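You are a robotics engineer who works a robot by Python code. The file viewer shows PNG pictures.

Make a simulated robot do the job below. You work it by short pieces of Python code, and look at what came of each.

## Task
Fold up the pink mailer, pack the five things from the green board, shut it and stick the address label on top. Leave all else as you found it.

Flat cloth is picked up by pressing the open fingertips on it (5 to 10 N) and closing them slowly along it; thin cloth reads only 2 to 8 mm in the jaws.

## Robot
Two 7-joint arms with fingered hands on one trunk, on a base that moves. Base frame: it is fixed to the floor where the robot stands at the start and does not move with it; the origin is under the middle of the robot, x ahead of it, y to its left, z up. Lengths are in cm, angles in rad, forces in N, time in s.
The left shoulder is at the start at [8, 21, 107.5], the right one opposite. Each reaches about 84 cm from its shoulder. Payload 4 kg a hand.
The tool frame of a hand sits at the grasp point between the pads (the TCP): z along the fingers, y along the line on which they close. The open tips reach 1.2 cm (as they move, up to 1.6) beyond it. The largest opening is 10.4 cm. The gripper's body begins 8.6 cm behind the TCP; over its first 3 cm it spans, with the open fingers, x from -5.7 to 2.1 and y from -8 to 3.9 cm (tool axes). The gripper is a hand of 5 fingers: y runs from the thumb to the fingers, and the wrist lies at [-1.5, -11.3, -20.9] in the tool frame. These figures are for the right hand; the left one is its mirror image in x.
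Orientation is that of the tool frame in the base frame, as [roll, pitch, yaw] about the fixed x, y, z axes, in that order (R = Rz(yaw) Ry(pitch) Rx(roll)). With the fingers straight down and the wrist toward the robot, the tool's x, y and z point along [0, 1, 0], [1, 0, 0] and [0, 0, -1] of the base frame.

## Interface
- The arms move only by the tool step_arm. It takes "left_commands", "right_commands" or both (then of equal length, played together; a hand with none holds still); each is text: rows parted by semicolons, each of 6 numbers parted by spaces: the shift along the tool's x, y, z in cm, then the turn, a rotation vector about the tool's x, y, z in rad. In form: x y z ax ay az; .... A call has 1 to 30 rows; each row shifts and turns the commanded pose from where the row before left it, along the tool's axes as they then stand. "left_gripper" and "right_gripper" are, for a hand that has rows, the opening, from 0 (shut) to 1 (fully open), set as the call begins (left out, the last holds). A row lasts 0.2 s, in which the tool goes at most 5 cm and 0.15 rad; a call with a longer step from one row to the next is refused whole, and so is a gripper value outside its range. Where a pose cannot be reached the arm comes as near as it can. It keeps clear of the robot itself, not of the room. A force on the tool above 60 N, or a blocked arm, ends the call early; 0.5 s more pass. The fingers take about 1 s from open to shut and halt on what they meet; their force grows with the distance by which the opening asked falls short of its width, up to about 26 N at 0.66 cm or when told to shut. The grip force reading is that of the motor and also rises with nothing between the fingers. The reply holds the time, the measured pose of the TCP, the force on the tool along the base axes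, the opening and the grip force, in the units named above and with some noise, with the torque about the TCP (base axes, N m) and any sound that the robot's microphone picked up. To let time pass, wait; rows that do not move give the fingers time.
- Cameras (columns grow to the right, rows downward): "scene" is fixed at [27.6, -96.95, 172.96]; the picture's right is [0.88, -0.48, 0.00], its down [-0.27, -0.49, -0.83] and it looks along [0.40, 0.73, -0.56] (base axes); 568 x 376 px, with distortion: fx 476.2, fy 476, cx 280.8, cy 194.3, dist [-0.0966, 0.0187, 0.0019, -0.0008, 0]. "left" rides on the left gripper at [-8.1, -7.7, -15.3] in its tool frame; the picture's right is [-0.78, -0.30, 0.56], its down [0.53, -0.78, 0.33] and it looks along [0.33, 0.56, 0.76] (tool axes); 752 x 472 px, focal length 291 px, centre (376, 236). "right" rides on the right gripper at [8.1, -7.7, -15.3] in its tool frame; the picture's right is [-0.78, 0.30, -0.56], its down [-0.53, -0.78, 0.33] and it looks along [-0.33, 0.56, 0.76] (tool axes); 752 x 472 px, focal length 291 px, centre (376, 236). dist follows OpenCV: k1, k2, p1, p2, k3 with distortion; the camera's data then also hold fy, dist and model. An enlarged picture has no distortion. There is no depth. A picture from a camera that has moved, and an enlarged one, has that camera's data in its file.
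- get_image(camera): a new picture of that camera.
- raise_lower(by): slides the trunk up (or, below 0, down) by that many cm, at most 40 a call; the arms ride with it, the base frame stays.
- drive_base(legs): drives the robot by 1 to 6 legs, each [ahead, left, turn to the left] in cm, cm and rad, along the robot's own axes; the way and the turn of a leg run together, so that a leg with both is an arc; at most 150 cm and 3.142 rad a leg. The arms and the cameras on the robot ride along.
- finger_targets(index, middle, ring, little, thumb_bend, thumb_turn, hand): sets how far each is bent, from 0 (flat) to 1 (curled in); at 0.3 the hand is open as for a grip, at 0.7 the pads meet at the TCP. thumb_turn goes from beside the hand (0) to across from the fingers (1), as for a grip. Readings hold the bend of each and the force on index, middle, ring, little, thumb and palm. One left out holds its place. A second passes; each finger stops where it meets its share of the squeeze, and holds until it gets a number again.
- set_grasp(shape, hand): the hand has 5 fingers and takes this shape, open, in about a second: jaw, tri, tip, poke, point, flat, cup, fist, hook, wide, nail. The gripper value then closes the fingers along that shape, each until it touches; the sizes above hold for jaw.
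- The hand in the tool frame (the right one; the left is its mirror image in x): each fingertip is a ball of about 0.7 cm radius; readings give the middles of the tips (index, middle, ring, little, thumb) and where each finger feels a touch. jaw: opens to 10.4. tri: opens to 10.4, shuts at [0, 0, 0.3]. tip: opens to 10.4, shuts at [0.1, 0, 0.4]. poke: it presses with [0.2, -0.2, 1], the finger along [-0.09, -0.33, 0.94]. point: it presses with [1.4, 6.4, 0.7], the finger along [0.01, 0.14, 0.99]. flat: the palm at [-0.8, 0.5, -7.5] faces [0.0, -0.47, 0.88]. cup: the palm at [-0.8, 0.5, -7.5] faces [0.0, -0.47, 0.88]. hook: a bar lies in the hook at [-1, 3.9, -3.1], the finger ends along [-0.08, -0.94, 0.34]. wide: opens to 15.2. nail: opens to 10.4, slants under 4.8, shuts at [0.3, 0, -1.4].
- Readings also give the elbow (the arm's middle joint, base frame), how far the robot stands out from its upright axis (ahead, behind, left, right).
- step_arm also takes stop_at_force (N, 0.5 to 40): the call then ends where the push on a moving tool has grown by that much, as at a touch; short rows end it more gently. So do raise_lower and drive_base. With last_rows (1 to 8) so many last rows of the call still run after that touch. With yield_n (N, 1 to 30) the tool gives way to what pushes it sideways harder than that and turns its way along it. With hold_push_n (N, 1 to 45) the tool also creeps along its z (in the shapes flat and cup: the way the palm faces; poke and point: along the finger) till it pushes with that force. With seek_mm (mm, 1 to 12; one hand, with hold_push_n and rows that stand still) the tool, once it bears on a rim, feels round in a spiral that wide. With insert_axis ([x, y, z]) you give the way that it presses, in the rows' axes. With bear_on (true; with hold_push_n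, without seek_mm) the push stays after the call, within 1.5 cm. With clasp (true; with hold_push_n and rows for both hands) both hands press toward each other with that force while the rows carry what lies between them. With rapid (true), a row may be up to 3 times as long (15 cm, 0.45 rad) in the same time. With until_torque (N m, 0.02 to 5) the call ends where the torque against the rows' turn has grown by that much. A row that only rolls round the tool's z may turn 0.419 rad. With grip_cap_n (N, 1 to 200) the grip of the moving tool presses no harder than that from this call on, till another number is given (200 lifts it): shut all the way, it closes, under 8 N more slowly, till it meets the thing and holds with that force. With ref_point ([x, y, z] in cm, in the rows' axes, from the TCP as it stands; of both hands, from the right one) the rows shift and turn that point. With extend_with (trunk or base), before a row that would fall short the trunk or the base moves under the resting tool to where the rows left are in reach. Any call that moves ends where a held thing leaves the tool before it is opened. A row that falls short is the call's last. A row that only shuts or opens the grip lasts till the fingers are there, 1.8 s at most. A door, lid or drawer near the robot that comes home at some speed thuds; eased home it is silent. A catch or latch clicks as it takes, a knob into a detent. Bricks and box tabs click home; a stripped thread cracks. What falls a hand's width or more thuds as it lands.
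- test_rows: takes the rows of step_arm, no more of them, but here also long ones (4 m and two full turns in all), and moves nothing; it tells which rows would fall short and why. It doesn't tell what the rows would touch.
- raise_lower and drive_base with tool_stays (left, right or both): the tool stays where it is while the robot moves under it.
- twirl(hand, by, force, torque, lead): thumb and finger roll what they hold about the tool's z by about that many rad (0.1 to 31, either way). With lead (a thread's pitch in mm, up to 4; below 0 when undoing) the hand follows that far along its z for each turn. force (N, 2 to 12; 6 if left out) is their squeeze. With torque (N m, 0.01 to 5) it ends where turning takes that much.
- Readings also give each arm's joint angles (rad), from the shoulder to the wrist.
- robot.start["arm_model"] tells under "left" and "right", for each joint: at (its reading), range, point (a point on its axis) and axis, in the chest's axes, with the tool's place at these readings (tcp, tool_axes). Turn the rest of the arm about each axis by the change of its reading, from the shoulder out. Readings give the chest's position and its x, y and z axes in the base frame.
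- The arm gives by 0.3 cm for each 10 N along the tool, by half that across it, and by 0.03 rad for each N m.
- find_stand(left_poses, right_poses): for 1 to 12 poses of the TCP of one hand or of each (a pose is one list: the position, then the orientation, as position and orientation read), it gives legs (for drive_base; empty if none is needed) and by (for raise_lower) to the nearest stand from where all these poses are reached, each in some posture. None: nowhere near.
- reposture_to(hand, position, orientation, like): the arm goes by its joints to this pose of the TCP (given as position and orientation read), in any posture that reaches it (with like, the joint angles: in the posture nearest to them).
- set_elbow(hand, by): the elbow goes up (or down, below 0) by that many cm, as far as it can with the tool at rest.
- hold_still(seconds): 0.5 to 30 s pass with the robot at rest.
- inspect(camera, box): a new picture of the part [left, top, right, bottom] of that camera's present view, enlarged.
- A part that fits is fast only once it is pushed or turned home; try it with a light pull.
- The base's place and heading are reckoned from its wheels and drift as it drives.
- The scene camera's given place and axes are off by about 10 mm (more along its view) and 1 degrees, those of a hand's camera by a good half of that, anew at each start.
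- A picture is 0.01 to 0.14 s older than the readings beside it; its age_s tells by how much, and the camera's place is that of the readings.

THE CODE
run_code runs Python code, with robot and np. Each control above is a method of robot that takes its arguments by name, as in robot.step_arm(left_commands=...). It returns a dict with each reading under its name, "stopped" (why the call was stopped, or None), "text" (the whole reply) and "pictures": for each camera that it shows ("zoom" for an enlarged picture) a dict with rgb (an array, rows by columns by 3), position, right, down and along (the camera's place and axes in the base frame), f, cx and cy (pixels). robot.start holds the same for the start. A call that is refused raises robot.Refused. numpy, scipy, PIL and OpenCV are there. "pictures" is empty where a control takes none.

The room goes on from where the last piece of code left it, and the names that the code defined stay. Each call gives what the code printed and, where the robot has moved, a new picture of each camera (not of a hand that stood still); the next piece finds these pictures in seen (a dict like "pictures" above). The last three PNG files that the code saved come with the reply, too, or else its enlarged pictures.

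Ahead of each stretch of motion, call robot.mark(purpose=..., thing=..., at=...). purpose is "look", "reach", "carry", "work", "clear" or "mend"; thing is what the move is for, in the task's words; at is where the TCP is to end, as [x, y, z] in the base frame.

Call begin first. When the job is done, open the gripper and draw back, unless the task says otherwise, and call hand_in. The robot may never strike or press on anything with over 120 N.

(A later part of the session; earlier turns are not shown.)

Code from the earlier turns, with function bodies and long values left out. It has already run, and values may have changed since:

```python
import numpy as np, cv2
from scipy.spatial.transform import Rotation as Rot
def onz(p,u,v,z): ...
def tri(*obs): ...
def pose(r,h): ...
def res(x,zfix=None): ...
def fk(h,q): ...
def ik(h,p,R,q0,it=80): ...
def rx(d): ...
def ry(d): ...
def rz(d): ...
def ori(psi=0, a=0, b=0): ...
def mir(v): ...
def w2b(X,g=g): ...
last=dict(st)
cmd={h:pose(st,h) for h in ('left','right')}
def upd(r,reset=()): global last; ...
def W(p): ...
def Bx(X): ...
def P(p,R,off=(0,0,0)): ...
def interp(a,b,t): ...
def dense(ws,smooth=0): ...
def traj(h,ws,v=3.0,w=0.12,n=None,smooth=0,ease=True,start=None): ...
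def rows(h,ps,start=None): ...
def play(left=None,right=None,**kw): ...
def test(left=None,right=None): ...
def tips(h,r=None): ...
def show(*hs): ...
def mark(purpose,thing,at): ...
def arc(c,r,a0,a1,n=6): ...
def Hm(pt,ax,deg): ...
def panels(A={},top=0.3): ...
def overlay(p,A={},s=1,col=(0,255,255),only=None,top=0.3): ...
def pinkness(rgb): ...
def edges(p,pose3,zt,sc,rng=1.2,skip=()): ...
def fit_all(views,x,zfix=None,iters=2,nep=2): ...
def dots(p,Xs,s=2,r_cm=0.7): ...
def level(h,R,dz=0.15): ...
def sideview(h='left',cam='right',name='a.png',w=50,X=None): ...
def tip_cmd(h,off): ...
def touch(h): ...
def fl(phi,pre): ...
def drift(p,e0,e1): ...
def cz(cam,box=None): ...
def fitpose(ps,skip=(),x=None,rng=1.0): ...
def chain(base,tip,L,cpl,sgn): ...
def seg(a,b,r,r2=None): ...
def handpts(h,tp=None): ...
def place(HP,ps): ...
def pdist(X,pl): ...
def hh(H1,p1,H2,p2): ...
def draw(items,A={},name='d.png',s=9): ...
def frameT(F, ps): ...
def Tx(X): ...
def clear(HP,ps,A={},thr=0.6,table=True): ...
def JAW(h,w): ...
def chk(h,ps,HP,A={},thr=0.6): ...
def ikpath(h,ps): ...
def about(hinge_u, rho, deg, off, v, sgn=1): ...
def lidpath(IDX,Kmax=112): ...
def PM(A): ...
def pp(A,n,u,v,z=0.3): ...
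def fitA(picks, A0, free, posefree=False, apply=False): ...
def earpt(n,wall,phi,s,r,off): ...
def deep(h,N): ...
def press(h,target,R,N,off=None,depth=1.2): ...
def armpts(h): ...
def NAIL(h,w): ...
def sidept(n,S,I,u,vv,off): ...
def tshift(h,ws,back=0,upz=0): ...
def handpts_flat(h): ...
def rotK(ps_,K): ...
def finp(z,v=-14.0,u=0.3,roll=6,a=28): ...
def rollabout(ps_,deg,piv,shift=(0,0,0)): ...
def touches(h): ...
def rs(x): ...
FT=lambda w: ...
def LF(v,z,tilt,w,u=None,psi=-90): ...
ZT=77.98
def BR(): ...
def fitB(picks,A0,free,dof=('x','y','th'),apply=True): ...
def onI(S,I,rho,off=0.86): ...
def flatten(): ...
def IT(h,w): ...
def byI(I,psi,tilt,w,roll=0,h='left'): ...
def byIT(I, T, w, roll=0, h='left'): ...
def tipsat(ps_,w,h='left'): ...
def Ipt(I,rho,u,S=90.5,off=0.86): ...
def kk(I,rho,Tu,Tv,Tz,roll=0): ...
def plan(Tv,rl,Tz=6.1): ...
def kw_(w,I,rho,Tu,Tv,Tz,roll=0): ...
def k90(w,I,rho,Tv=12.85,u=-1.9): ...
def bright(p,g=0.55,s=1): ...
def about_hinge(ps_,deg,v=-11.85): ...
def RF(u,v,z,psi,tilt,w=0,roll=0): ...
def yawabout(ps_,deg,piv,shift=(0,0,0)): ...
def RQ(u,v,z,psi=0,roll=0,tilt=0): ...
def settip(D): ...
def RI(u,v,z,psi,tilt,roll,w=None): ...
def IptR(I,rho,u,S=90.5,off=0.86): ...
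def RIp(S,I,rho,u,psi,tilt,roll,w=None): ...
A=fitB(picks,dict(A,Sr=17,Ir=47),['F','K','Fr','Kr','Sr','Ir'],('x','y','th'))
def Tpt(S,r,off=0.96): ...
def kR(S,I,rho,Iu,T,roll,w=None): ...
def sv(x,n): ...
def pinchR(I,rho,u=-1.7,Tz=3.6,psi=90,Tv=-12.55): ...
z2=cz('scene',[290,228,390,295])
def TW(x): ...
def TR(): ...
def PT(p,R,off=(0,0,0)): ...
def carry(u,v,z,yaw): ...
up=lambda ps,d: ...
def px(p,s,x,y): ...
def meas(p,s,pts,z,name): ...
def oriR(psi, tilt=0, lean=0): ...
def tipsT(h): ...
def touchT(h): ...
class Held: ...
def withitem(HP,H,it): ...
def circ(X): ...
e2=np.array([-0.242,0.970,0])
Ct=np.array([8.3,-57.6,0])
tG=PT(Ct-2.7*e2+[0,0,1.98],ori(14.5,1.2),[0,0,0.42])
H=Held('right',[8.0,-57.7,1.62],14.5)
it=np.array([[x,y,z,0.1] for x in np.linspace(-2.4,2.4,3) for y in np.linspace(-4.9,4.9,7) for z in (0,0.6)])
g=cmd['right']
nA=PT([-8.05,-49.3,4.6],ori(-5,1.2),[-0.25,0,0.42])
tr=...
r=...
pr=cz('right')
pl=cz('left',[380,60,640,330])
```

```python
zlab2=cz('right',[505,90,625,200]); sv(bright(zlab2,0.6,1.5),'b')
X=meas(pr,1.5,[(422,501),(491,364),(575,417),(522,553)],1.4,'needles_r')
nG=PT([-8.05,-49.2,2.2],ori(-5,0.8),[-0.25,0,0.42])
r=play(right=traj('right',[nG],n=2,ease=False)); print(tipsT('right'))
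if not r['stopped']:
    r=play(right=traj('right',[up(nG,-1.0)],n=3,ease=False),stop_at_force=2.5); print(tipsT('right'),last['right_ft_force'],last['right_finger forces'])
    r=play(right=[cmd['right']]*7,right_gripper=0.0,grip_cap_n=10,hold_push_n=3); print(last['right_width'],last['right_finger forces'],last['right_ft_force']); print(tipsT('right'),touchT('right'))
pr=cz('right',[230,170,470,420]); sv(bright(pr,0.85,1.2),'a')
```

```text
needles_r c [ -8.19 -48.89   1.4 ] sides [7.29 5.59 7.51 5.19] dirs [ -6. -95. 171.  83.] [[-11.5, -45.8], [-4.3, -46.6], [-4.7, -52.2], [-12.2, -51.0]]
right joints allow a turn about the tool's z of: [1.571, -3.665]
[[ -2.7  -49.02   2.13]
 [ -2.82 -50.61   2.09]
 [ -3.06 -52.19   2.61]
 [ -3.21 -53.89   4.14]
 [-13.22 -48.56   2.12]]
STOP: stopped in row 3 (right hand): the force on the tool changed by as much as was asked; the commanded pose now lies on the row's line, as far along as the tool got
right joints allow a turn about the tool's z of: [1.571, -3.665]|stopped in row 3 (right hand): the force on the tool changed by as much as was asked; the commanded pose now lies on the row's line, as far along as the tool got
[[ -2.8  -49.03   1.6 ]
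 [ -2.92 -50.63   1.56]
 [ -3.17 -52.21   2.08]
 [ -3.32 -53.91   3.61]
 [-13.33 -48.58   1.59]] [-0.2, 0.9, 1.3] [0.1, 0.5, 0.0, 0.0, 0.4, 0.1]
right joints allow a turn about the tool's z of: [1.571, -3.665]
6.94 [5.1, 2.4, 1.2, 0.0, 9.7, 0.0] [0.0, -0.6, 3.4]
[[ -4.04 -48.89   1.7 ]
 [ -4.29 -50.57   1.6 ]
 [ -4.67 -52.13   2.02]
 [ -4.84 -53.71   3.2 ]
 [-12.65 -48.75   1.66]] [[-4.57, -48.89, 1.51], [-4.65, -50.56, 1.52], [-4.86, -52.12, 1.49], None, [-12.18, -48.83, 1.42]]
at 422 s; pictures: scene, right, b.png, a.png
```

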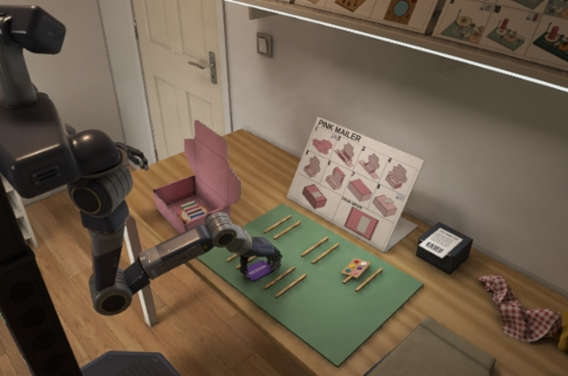

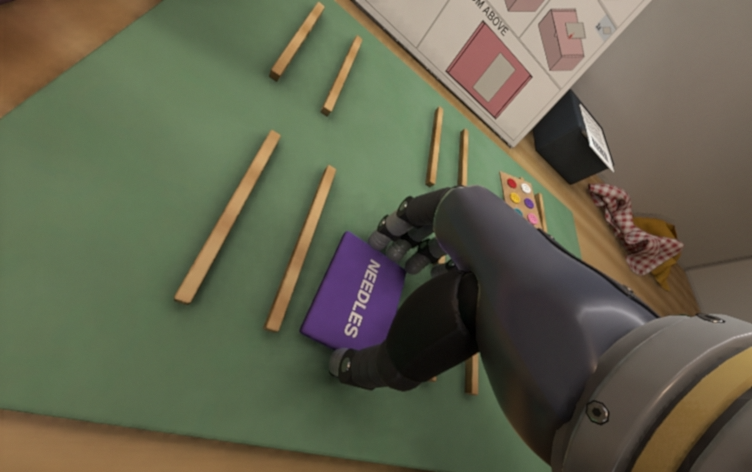

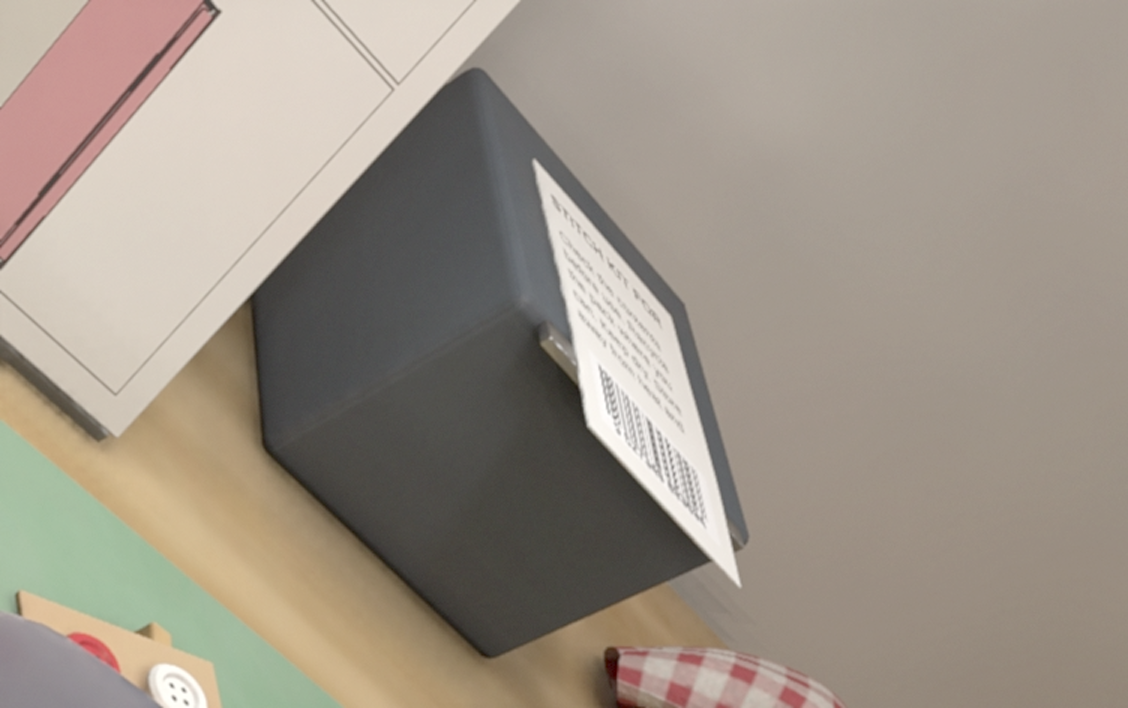

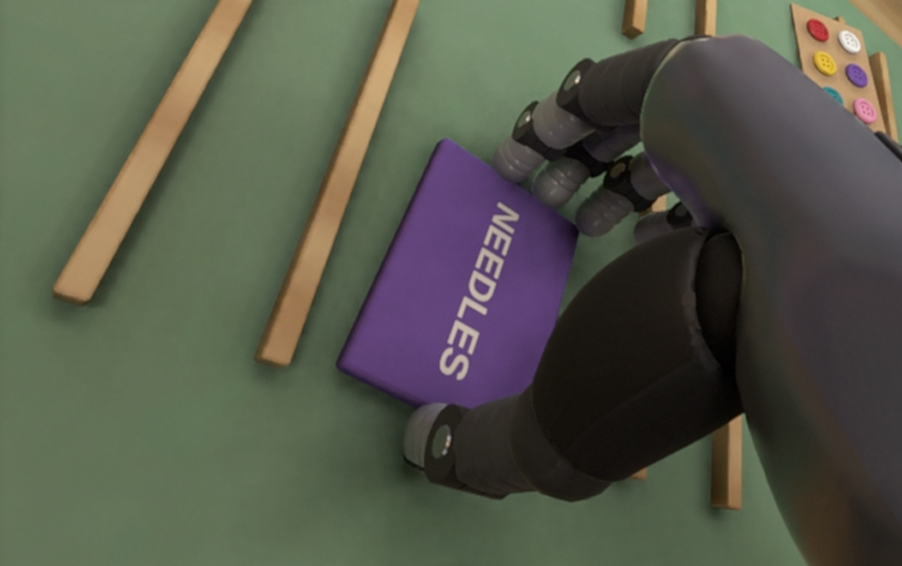

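```python
zb1=cz('right',[480,155,570,240]); sv(bright(zb1,0.8,1.5),'c')
H=Held('right',[-8.4,-49.2,0.8],-5)
cmd['right']=pose(last,'right')
tr=traj('right',[H.T([-8.4,-49.2,3.6],-5),H.T([-8.6,-45,9.5],-5),H.T([-8.6,-35,12],-5),H.B([-1.5,-10,11.5],0),H.B([0.2,2,10.5],0),H.B([0.5,2.8,6.5],0),H.B([0.5,2.8,3.4],0)],v=3.0,w=0.1,smooth=2)
it=np.array([[x,y,z,0.1] for x in np.linspace(-3.7,3.7,5) for y in np.linspace(-2.8,2.8,3) for z in (0,0.6)])
chk('right',tr,withitem(handpts('right'),H,it),A,1.0); test(right=tr)
mark('carry','needle pack',tr[-1][0])
r=play(right=tr[:2]); print(last['right_width'],last['right_finger forces'])
pr=cz('right',[230,170,470,420]); sv(bright(pr,0.85,1.0),'b')
if not r['stopped'] and last['right_width']>6.3 and last['right_finger forces'][4]>5:
    r=play(right=tr[2:]); show('right')
    if not r['stopped']:
        r=play(right=traj('right',[H.B([0.5,2.8,2.3],0)],n=3,ease=False),stop_at_force=2.0); show('right')
pl=cz('left',[380,60,640,330]); sv(bright(pl,0.7,1.3),'a')
```

```text
right_commands every row is in reach
right fingertips at the last pose, as now bent (base frame): [[68.6, 32.6, 81.9], [68.8, 30.9, 81.9], [68.6, 29.3, 82.3], [68.7, 27.8, 83.5], [60.2, 31.0, 81.9]]
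right joints allow a turn about the tool's z of: [1.222, -3.84]
6.37 [5.0, 3.7, 0.1, 0.1, 8.0, 0.0]
right joints allow a turn about the tool's z of: [0.349, -2.793]
right tcp [0.76 3.01 4.22] err [ 0.07  0.14 -0.38] 0.005 F [0.3  0.77 1.6 ] w 6.24 ff [4.8, 4.2, 0.1, 0.0, 7.7, 0.0] 
   idx [4.58 3.6  3.9 ] mid [4.78 1.91 3.82] th [-3.1   3.04  3.85] q [-0.31  0.68 -0.94  1.28 -0.1  -1.52  1.29]
STOP: stopped in row 2 (right hand): the force on the tool changed by as much as was asked; the commanded pose now lies on the row's line, as far along as the tool got
right joints allow a turn about the tool's z of: [0.349, -2.793]|stopped in row 2 (right hand): the force on the tool changed by as much as was asked; the commanded pose now lies on the row's line, as far along as the tool got
right tcp [0.81 3.05 4.23] err [0. 0. 0.] 0.000 F [-0.86 -0.4  -0.1 ] w 6.12 ff [5.1, 3.9, 0.0, 0.1, 7.3, 0.0] 
   idx [4.62 3.64 3.9 ] mid [4.8  1.97 3.89] th [-3.12  3.22  3.91] q [-0.31  0.68 -0.94  1.28 -0.1  -1.52  1.29]
at 428 s; pictures: scene, right, c.png, b.png, a.png
```

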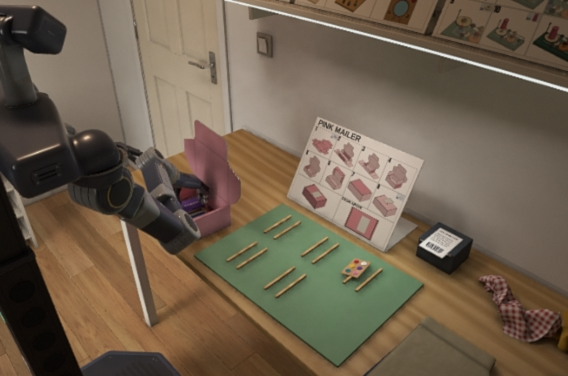

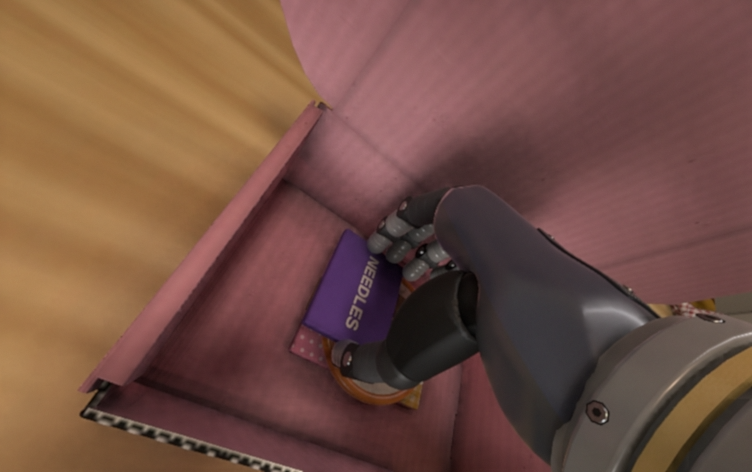

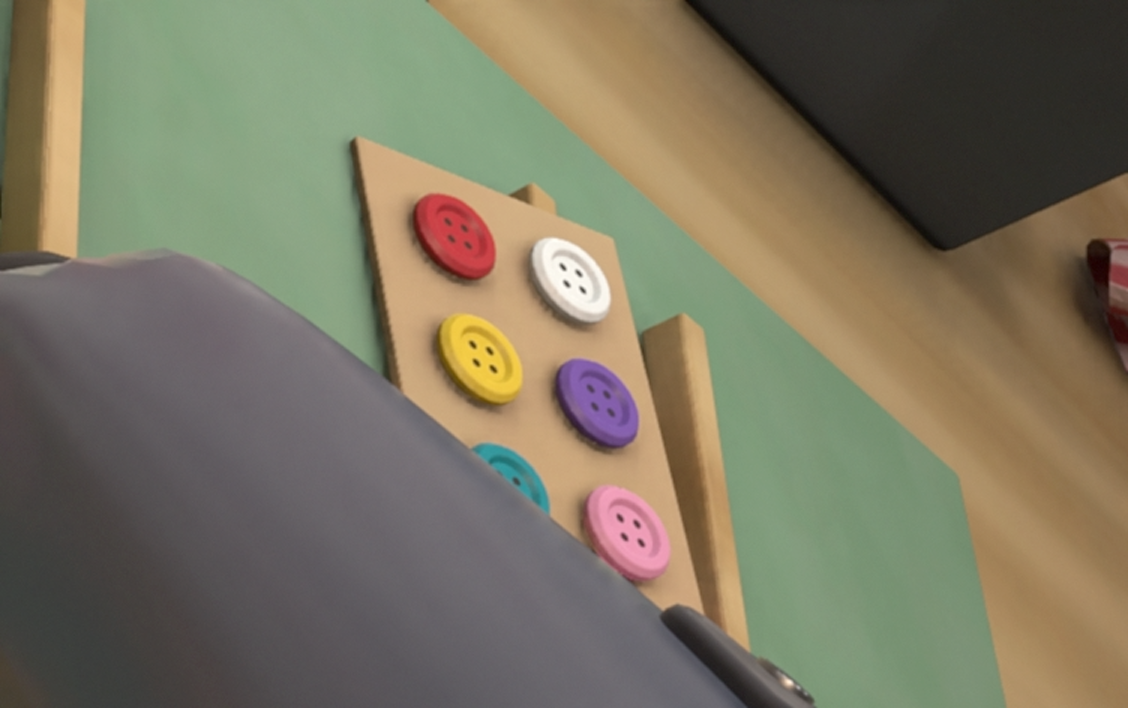

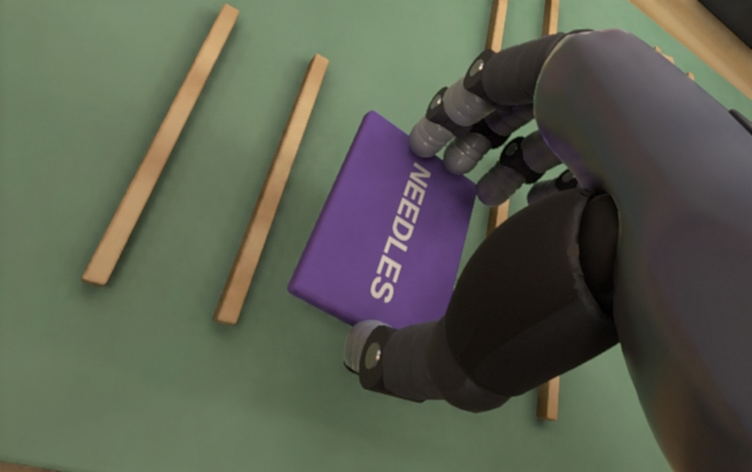

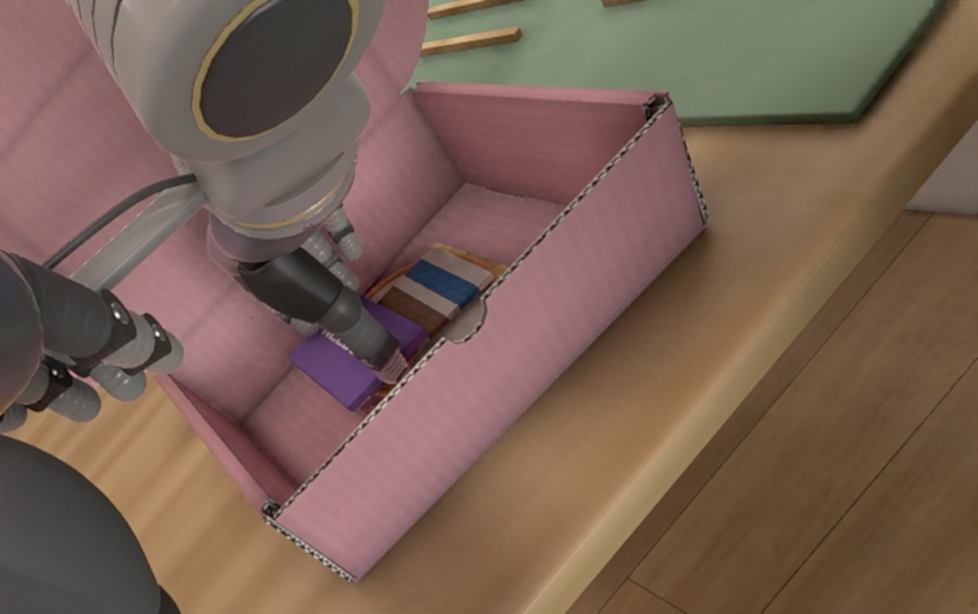

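```python
zb2=cz('scene',[335,252,390,295]); sv(bright(zb2,0.8,1.5),'a')
print(zb2['rgb'].shape)
for n,a,b in (('BL',(357,137),(511,237)),('BR',(612,238),(638,272)),('red',(456,234),(525,263)),('white',(572,279),(581,279)),('yel',(482,357),(492,296)),('pur',(599,401),(549,313)),('pink',(629,531),(516,348)),('rail',(533,190),(625,262)),('rail2',(685,322),(724,318))):
    X,e=tri(px(zb1,1.5,*a),px(z2,1.4,*b)); print(n,Tx(X),e)
```

```text
(377, 568, 3)
BL [ 16.12 -64.72   1.08] [0.02, 0.02]
BR [ 17.02 -69.9    2.19] [0.03, 0.03]
red [ 14.86 -66.39   1.63] [0.01, 0.01]
white [ 15.23 -68.68   2.14] [0.02, 0.02]
yel [ 12.49 -66.78   1.72] [0.0, 0.0]
pur [ 12.9  -69.08   2.19] [0.01, 0.01]
pink [ 10.55 -69.49   2.25] [0.0, 0.0]
rail [ 17.74 -68.81   1.53] [0.04, 0.04]
rail2 [ 17.91 -73.24   1.57] [0.01, 0.01]
at 428 s; pictures: a.png
```

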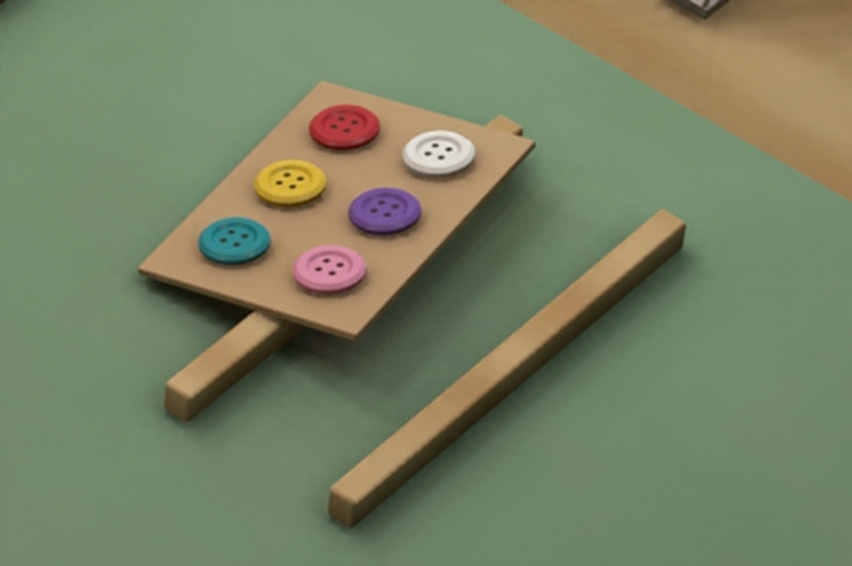

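```python
cmd['right']=pose(last,'right'); g=cmd['right']
Rb=ori(9,0.8)@Rot.from_rotvec([0,np.radians(6),0]).as_matrix()
if (Rb@[-1,0,0])[2]<0: Rb=ori(9,0.8)@Rot.from_rotvec([0,np.radians(-6),0]).as_matrix()
print('ring side up',(Rb@[-1,0,0]))
offb=[-0.55,0,0.38]
bG=PT([12.65,-67.55,1.68],Rb,offb); bA=up(bG,3.2)
print(np.round(Tx(bG[0]+JAW('right',7.8)@bG[1].T),2),np.round(Tx(bG[0]+JAW('right',9.3)@bG[1].T),2))
tr=[g,up(g,0.2)]+traj('right',[up(g,4),P([-1,-1,12],ori(0,2)),P([-2.5,-18,13],ori(0,2)),PT([-6,-50,12.5],ori(3,3)),PT([11,-66,8.5],Rb,offb),bA],v=4.2,w=0.12,smooth=2,start=up(g,0.2))
chk('right',tr[3:7],handpts('right',JAW('right',8.6)),A,1.0); chk('right',tr[7:],handpts('right',JAW('right',9.4)),A,1.0); print(len(tr)); test(right=tr+[bG])
mark('clear','needle pack',tr[5][0])
r=play(right=tr[:6],right_gripper=8.6/15.2)
if not r['stopped']:
    mark('reach','button card',bG[0]); r=play(right=tr[6:],right_gripper=9.3/15.2)
print(tipsT('right'),last['right_width'],last['right_fingertips'])
pr=cz('right'); sv(bright(pr,0.85,1.5),'a'); pl=cz('left',[380,60,640,330]); sv(bright(pl,0.7,1.0),'b')
```

```text
ring side up [ 0.15 -0.98  0.1 ]
[[ 17.04 -65.7    1.62]
 [ 17.3  -67.37   1.76]
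 [ 17.64 -68.93   2.35]
 [ 17.93 -70.3    3.91]
 [  7.95 -67.73   1.66]] [[ 17.78 -65.58   1.63]
 [ 18.04 -67.25   1.77]
 [ 18.38 -68.82   2.36]
 [ 18.68 -70.18   3.92]
 [  7.21 -67.85   1.65]]
21
right_commands every row is in reach
right fingertips at the last pose, as now bent (base frame): [[97.7, -17.4, 79.6], [98.5, -18.9, 79.8], [98.4, -20.6, 80.3], [99.1, -21.9, 81.7], [90.8, -20.7, 79.6]]
right joints allow a turn about the tool's z of: [0.349, -4.189]
right joints allow a turn about the tool's z of: [1.745, -0.524]
[[ 17.67 -66.12   4.93]
 [ 17.95 -67.89   5.2 ]
 [ 18.35 -69.38   5.72]
 [ 18.21 -70.9    7.43]
 [  7.16 -68.46   4.94]] 9.16 [[0.67, 5.27, 0.46], [-1.14, 5.27, 0.38], [-2.72, 5.44, 0.02], [-4.36, 5.1, -1.54], [-0.01, -5.48, 0.28]]
at 435 s; pictures: scene, right, a.png, b.png
```

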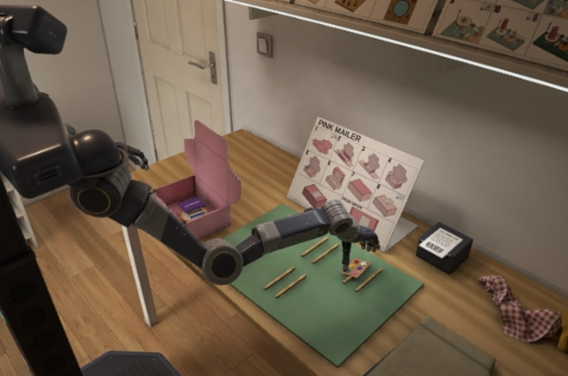

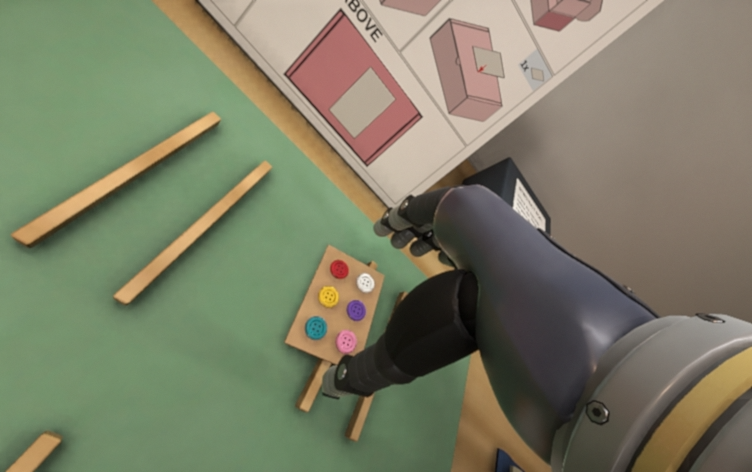

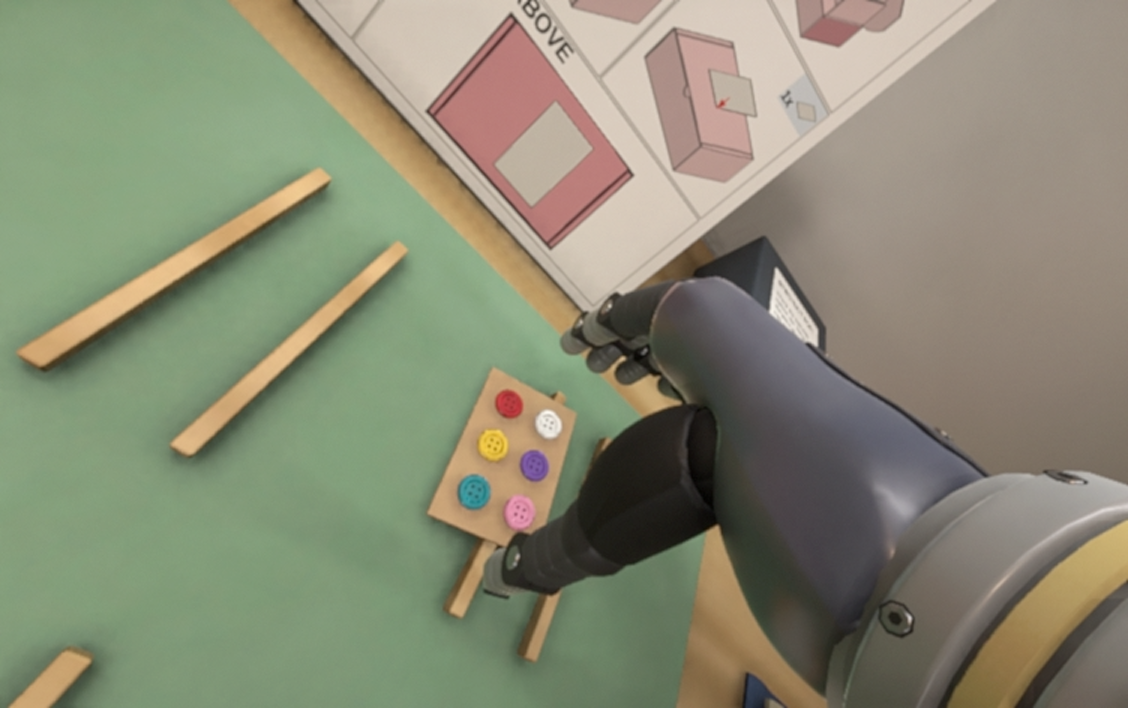

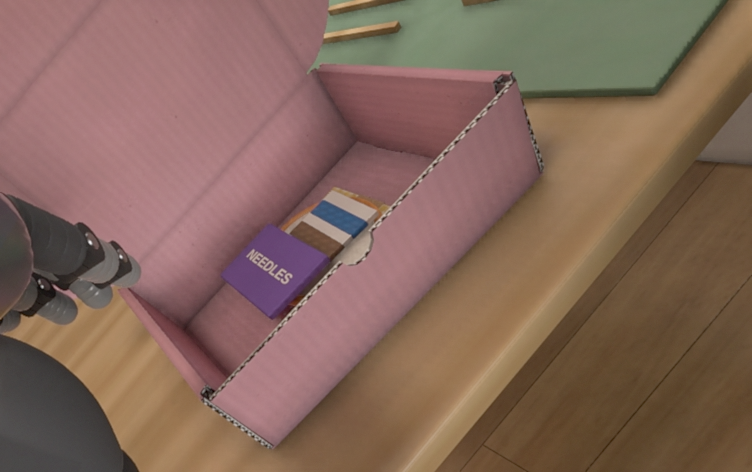

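```python
for n,a,b in (('BL',(493,367),(511,237)),('BR',(577,415),(638,272)),('FL',(428,514),(401,350)),('rail front',(454,611),(423,421)),('teal',(474,491),(458,331))):
    X,e=tri(px(pr,1.5,*a),px(z2,1.4,*b)); print(n,Tx(X),e)
print([np.round(Tx(onz(*px(pr,1.5,*q),ZT+1.6)),2) for q in ((445,607),(463,616),(481,541),(553,396),(565,397))])
print(np.round(Tx(onz(*px(pr,1.5,493,367),ZT+1.05)),2),np.round(Tx(onz(*px(pr,1.5,428,514),ZT+1.3)),2),np.round(Tx(onz(*px(pr,1.5,577,415),ZT+2.2)),2))
m=pose(last,'right'); print(Tx(m[0])-Tx(cmd['right'][0]),Rot.from_matrix(cmd['right'][1].T@m[1]).as_rotvec())
```

```text
BL [ 16.05 -64.78   1.15] [0.02, 0.02]
BR [ 16.87 -70.     2.3 ] [0.01, 0.01]
FL [  8.31 -66.13   1.3 ] [0.06, 0.06]
rail front [  5.91 -69.24   1.58] [0.05, 0.05]
teal [ 10.12 -67.2    1.8 ] [0.03, 0.03]
[array([  5.89, -68.81,   1.6 ]), array([  5.98, -69.74,   1.6 ]), array([  8.71, -68.82,   1.6 ]), array([ 17.15, -68.46,   1.6 ]), array([ 17.7 , -69.17,   1.6 ])]
[ 16.13 -64.81   1.05] [  8.36 -66.16   1.3 ] [ 16.94 -70.05   2.2 ]
[ 0.   -0.59  0.14] [-0.01  0.   -0.  ]
at 435 s; pictures: none, as the robot has not moved
```

```python
cmd['right']=pose(last,'right')
bG=PT([12.62,-67.45,1.68],Rb,offb)
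r=play(right=traj('right',[up(bG,0.55)],n=3,ease=False)); print(tipsT('right'))
if not r['stopped']:
    m=pose(last,'right'); e=m[0]-cmd['right'][0]; cmd['right']=(m[0],cmd['right'][1])
    r=play(right=traj('right',[up(bG,-0.5)],n=3,ease=False),stop_at_force=2.0); print(tipsT('right'),last['right_ft_force'],last['right_finger forces'],touchT('right'))
pr=cz('right',[250,180,460,420]); sv(bright(pr,0.85,1.4),'a')
```

```text
right joints allow a turn about the tool's z of: [1.745, -0.524]
[[ 17.88 -64.92   2.06]
 [ 18.16 -66.69   2.33]
 [ 18.56 -68.18   2.86]
 [ 18.43 -69.69   4.58]
 [  7.36 -67.25   2.19]]
STOP: stopped in row 3 (right hand): the force on the tool changed by as much as was asked; the commanded pose now lies on the row's line, as far along as the tool got
right joints allow a turn about the tool's z of: [1.745, -0.524]|stopped in row 3 (right hand): the force on the tool changed by as much as was asked; the commanded pose now lies on the row's line, as far along as the tool got
[[ 17.65 -65.19   1.4 ]
 [ 17.93 -66.96   1.67]
 [ 18.33 -68.45   2.2 ]
 [ 18.21 -69.96   3.92]
 [  7.14 -67.54   1.55]] [0.9, 0.7, 1.4] [0.0, 0.0, 0.1, 0.1, 0.6, 0.0] [None, None, None, None, [7.15, -67.5, 0.83]]
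at 437 s; pictures: scene, right, a.png
```

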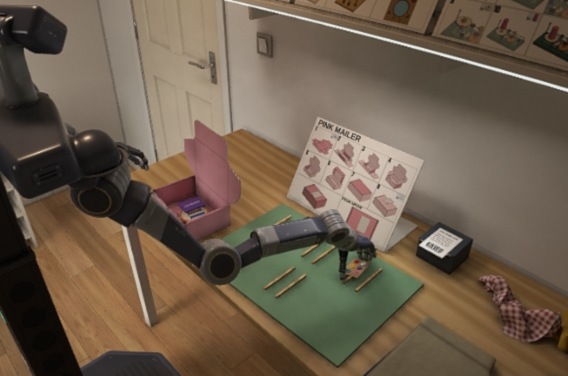

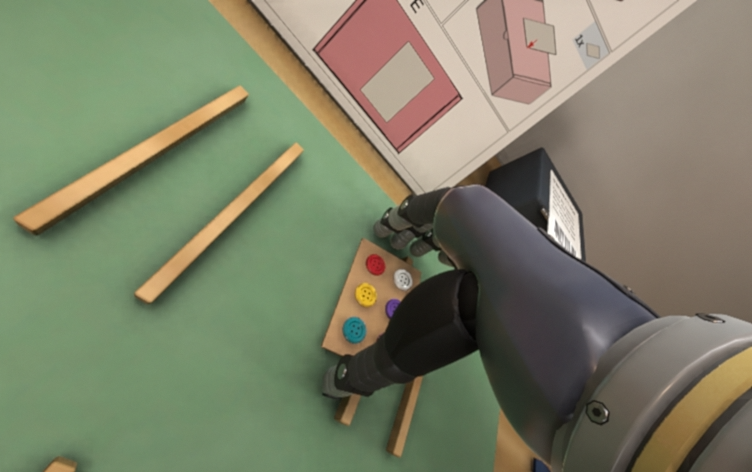

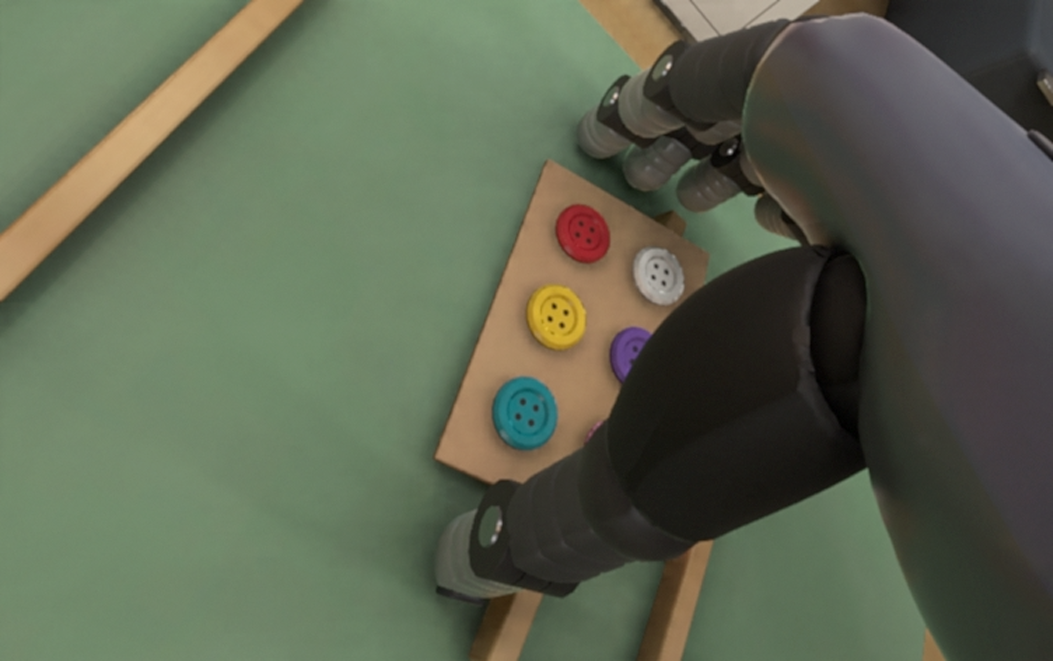

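```python
g=cmd['right']; g2=(g[0]+TR()@[0,-0.35,0.12],g[1])
r=play(right=[g2]*7,right_gripper=0.0,grip_cap_n=6); print(last['right_width'],last['right_finger forces'],last['right_ft_force']); print(tipsT('right'),touchT('right'))
pr=cz('right',[250,180,460,420]); sv(bright(pr,0.85,1.4),'a'); zb3=cz('scene',[325,240,395,295]); sv(bright(zb3,0.8,1.3),'b')
```

```text
right joints allow a turn about the tool's z of: [1.745, -0.524]
7.62 [2.9, 1.4, 0.5, 0.0, 5.2, 0.0] [-0.5, 0.0, 1.5]
[[ 16.47 -65.89   1.7 ]
 [ 17.05 -67.54   1.87]
 [ 17.29 -69.12   2.45]
 [ 16.57 -70.36   3.73]
 [  7.75 -67.86   1.71]] [[16.2, -65.83, 1.41], [16.41, -67.57, 1.66], [17.5, -68.64, 1.71], None, [8.36, -67.7, 1.62]]
at 439 s; pictures: scene, right, a.png, b.png
```

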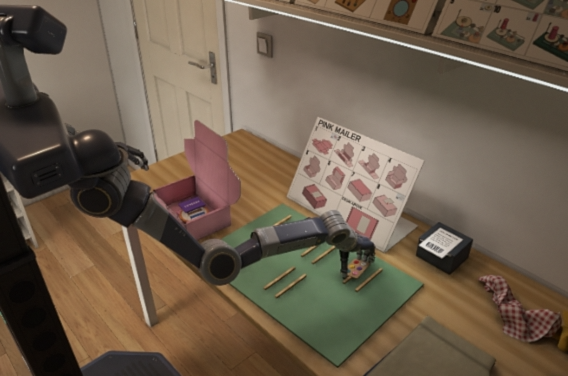

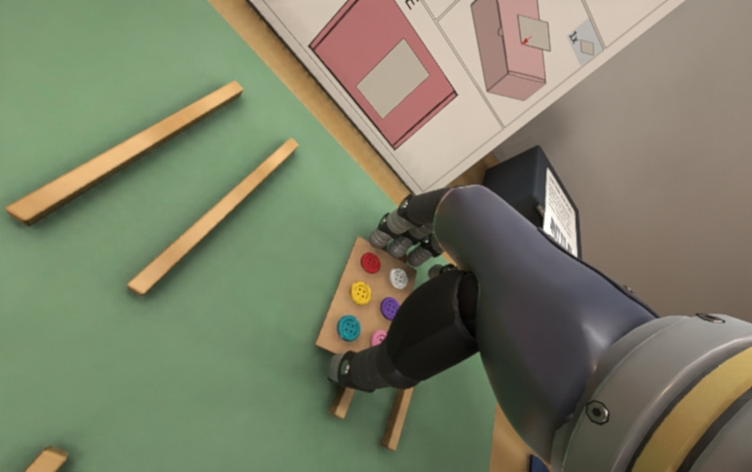

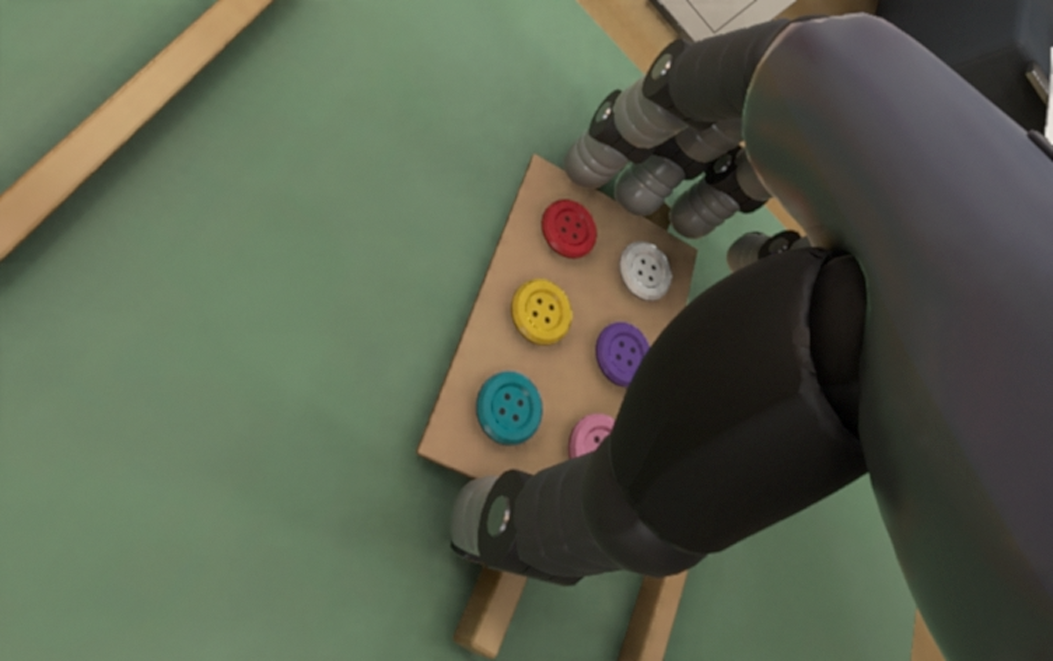

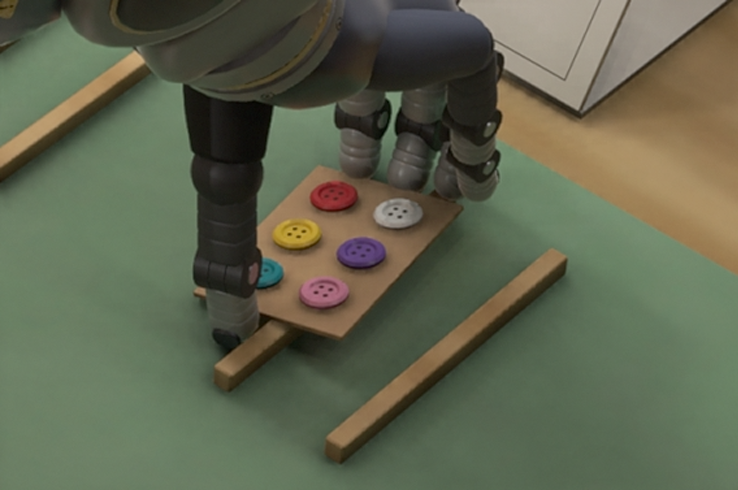

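```python
H=Held('right',[12.6,-67.95,1.65],9.5)
cmd['right']=pose(last,'right'); g=cmd['right']
mark('carry','button card',W([0.5,-3,4]))
r=play(right=[up(g,0.6),up(g,1.5),H.T([12.2,-67.6,4.4],9.5)]); print(last['right_width'],last['right_finger forces'],last['right_ft_force']); print(tipsT('right'),touchT('right'))
pr=cz('right',[250,180,460,420]); sv(bright(pr,0.85,1.4),'a'); zb3=cz('scene',[325,235,395,290]); sv(bright(zb3,0.8,1.3),'b')
```

```text
right joints allow a turn about the tool's z of: [1.92, -0.524]
6.91 [0.9, 3.2, 0.7, 0.0, 3.5, 0.1] [-1.0, -0.1, -0.3]
[[ 15.44 -65.54   4.28]
 [ 16.49 -67.12   4.52]
 [ 16.49 -68.71   5.06]
 [ 16.16 -70.04   6.38]
 [  7.97 -67.31   4.28]] [[15.36, -65.67, 3.72], [16.56, -67.21, 3.69], [16.63, -69.06, 4.37], None, [8.52, -67.23, 4.25]]
at 440 s; pictures: scene, right, a.png, b.png
```

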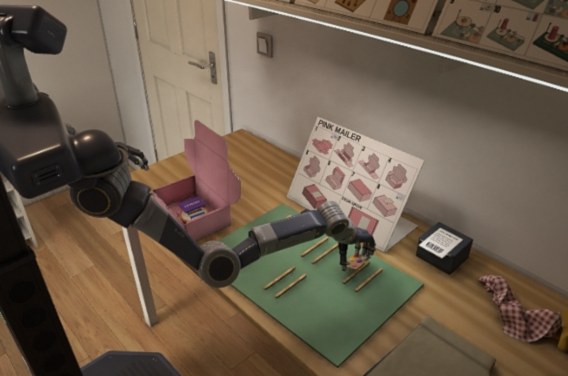

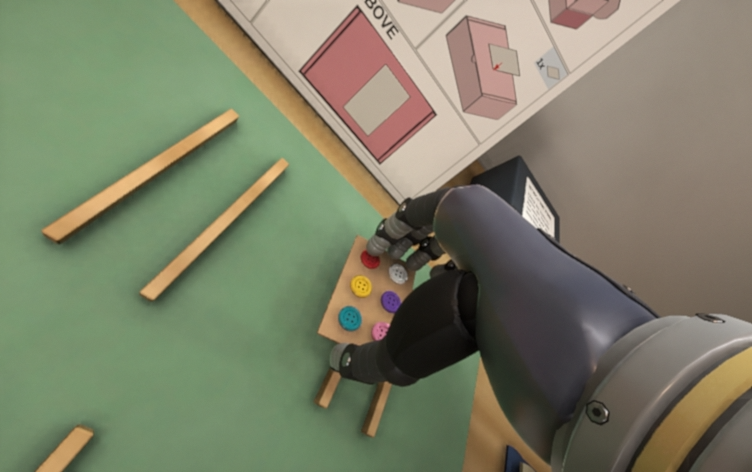

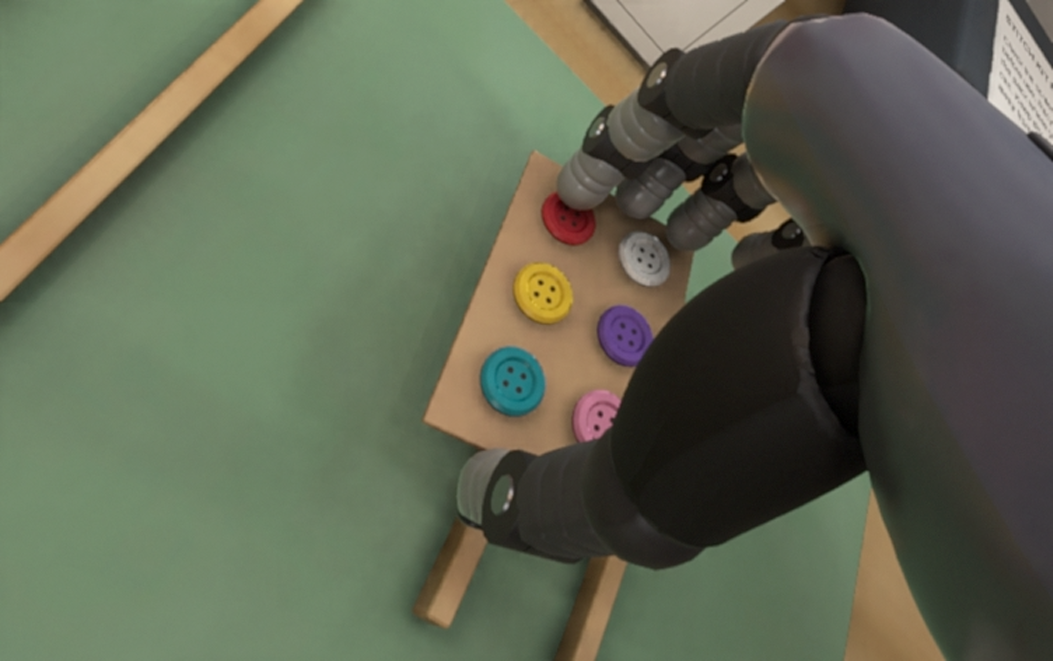

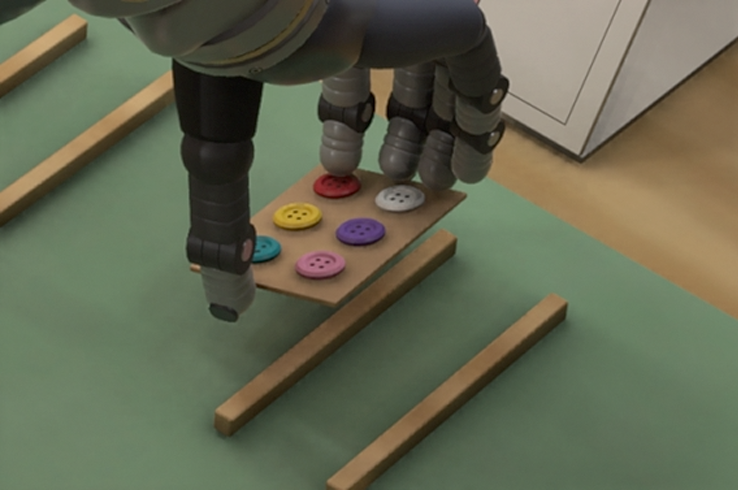

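```python
r=robot.hold_still(seconds=1.0); upd(r); print(last['right_width'],last['right_finger forces'],last['right_ft_force']); print(tipsT('right'),touchT('right'))
p2=cz('right',[250,180,460,420]); sv(bright(p2,0.85,1.4),'a'); zb3=cz('scene',[345,245,380,275]); sv(bright(zb3,0.7,1.3),'b')
```

```text
6.57 [1.1, 4.4, 0.2, 0.1, 5.4, 0.0] [0.1, -0.1, 0.2]
[[ 15.32 -65.5    4.26]
 [ 16.49 -67.06   4.37]
 [ 16.53 -68.7    5.05]
 [ 16.07 -70.08   6.44]
 [  7.96 -67.31   4.31]] [[15.55, -65.72, 3.56], [16.55, -67.08, 3.7], None, None, [8.61, -67.2, 4.29]]
at 441 s; pictures: scene, right, a.png, b.png
```

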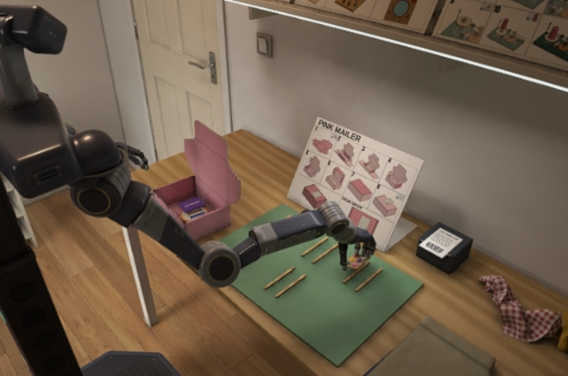

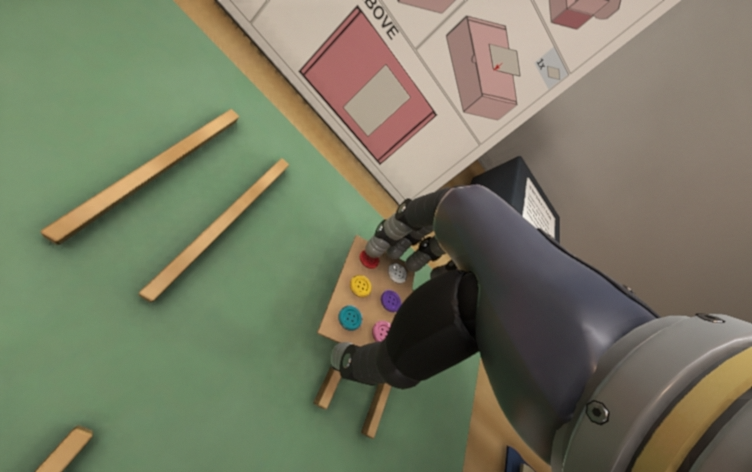

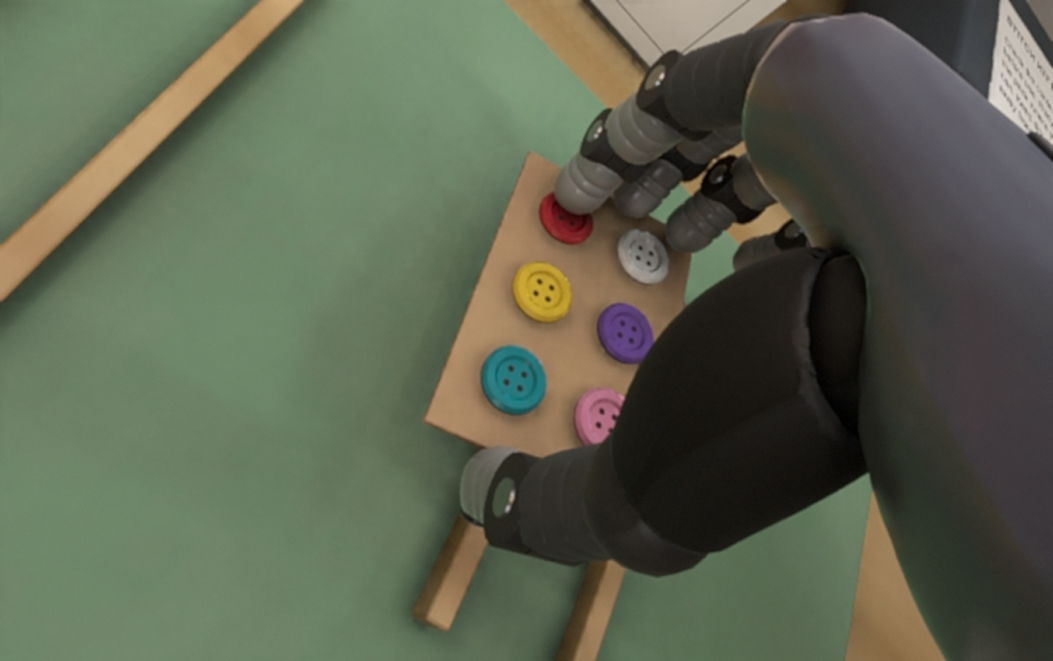

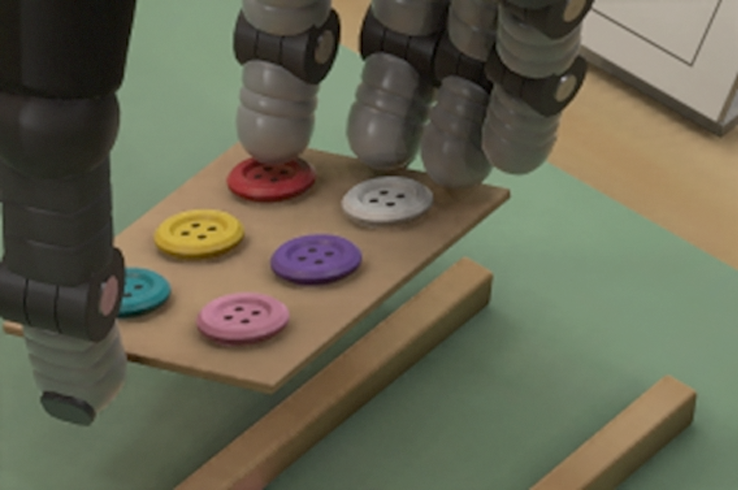

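```python
Rl=rx(9)
print(Rl@[0,1,0])
tr=traj('right',[H.T([4,-58,5],6,rx(2)),H.T([-6,-42,7.5],0,rx(4)),H.T([-8.6,-34,11.2],-4,rx(5)),H.B([-1.5,-12,11.2],0,rx(7)),H.B([0.1,-4,10.3],0,Rl),H.B([0.5,-3.2,6.5],0,Rl),H.B([0.5,-3.2,4.2],0,Rl)],v=2.8,w=0.1,smooth=2)
it=np.array([[x,y,-0.4-0.21*y,0.1] for x in np.linspace(-3.9,3.9,5) for y in np.linspace(-2.65,2.65,3)])
chk('right',tr,withitem(handpts('right'),H,it),A,1.0); test(right=tr)
r=play(right=tr); show('right')
if not r['stopped']:
    r=play(right=traj('right',[H.B([0.5,-3.2,3.0],0,Rl)],n=3,ease=False),stop_at_force=1.5); show('right')
pl=cz('left',[380,60,640,330]); sv(bright(pl,0.7,1.3),'a'); pr=cz('right',[220,150,480,440]); sv(bright(pr,0.7,1.3),'b')
```

```text
[0.   0.99 0.16]
right_commands every row is in reach
right fingertips at the last pose, as now bent (base frame): [[68.2, 27.3, 82.3], [69.4, 25.7, 82.1], [69.3, 24.0, 82.5], [68.9, 22.4, 83.7], [60.8, 25.8, 82.3]]
right joints allow a turn about the tool's z of: [2.269, -3.665]
right tcp [ 0.61 -2.41  4.84] err [ 0.15 -0.04  0.04] 0.013 F [-0.12 -0.19  0.5 ] w 6.51 ff [0.8, 4.5, 0.3, 0.0, 5.2, 0.0] 
   idx [ 4.04 -1.79  4.45] mid [ 4.98 -3.68  4.44] th [-3.52 -2.34  4.48] q [-0.1   0.52 -0.95  1.51 -0.16 -1.51  1.17]
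STOP: stopped in row 3 (right hand): the force on the tool changed by as much as was asked; the commanded pose now lies on the row's line, as far along as the tool got
right joints allow a turn about the tool's z of: [2.269, -3.665]|stopped in row 3 (right hand): the force on the tool changed by as much as was asked; the commanded pose now lies on the row's line, as far along as the tool got
right tcp [ 0.54 -2.41  3.9 ] err [0. 0. 0.] 0.000 F [ 0.5  -0.06  0.9 ] w 4.58 ff [0.8, 0.0, 0.1, 0.0, 0.6, 0.0] 
   idx [ 3.28 -1.82  3.48] mid [ 3.71 -3.53  3.46] th [-2.28 -2.26  3.68] q [-0.1   0.5  -0.95  1.49 -0.17 -1.49  1.18]
at 448 s; pictures: scene, right, a.png, b.png
```

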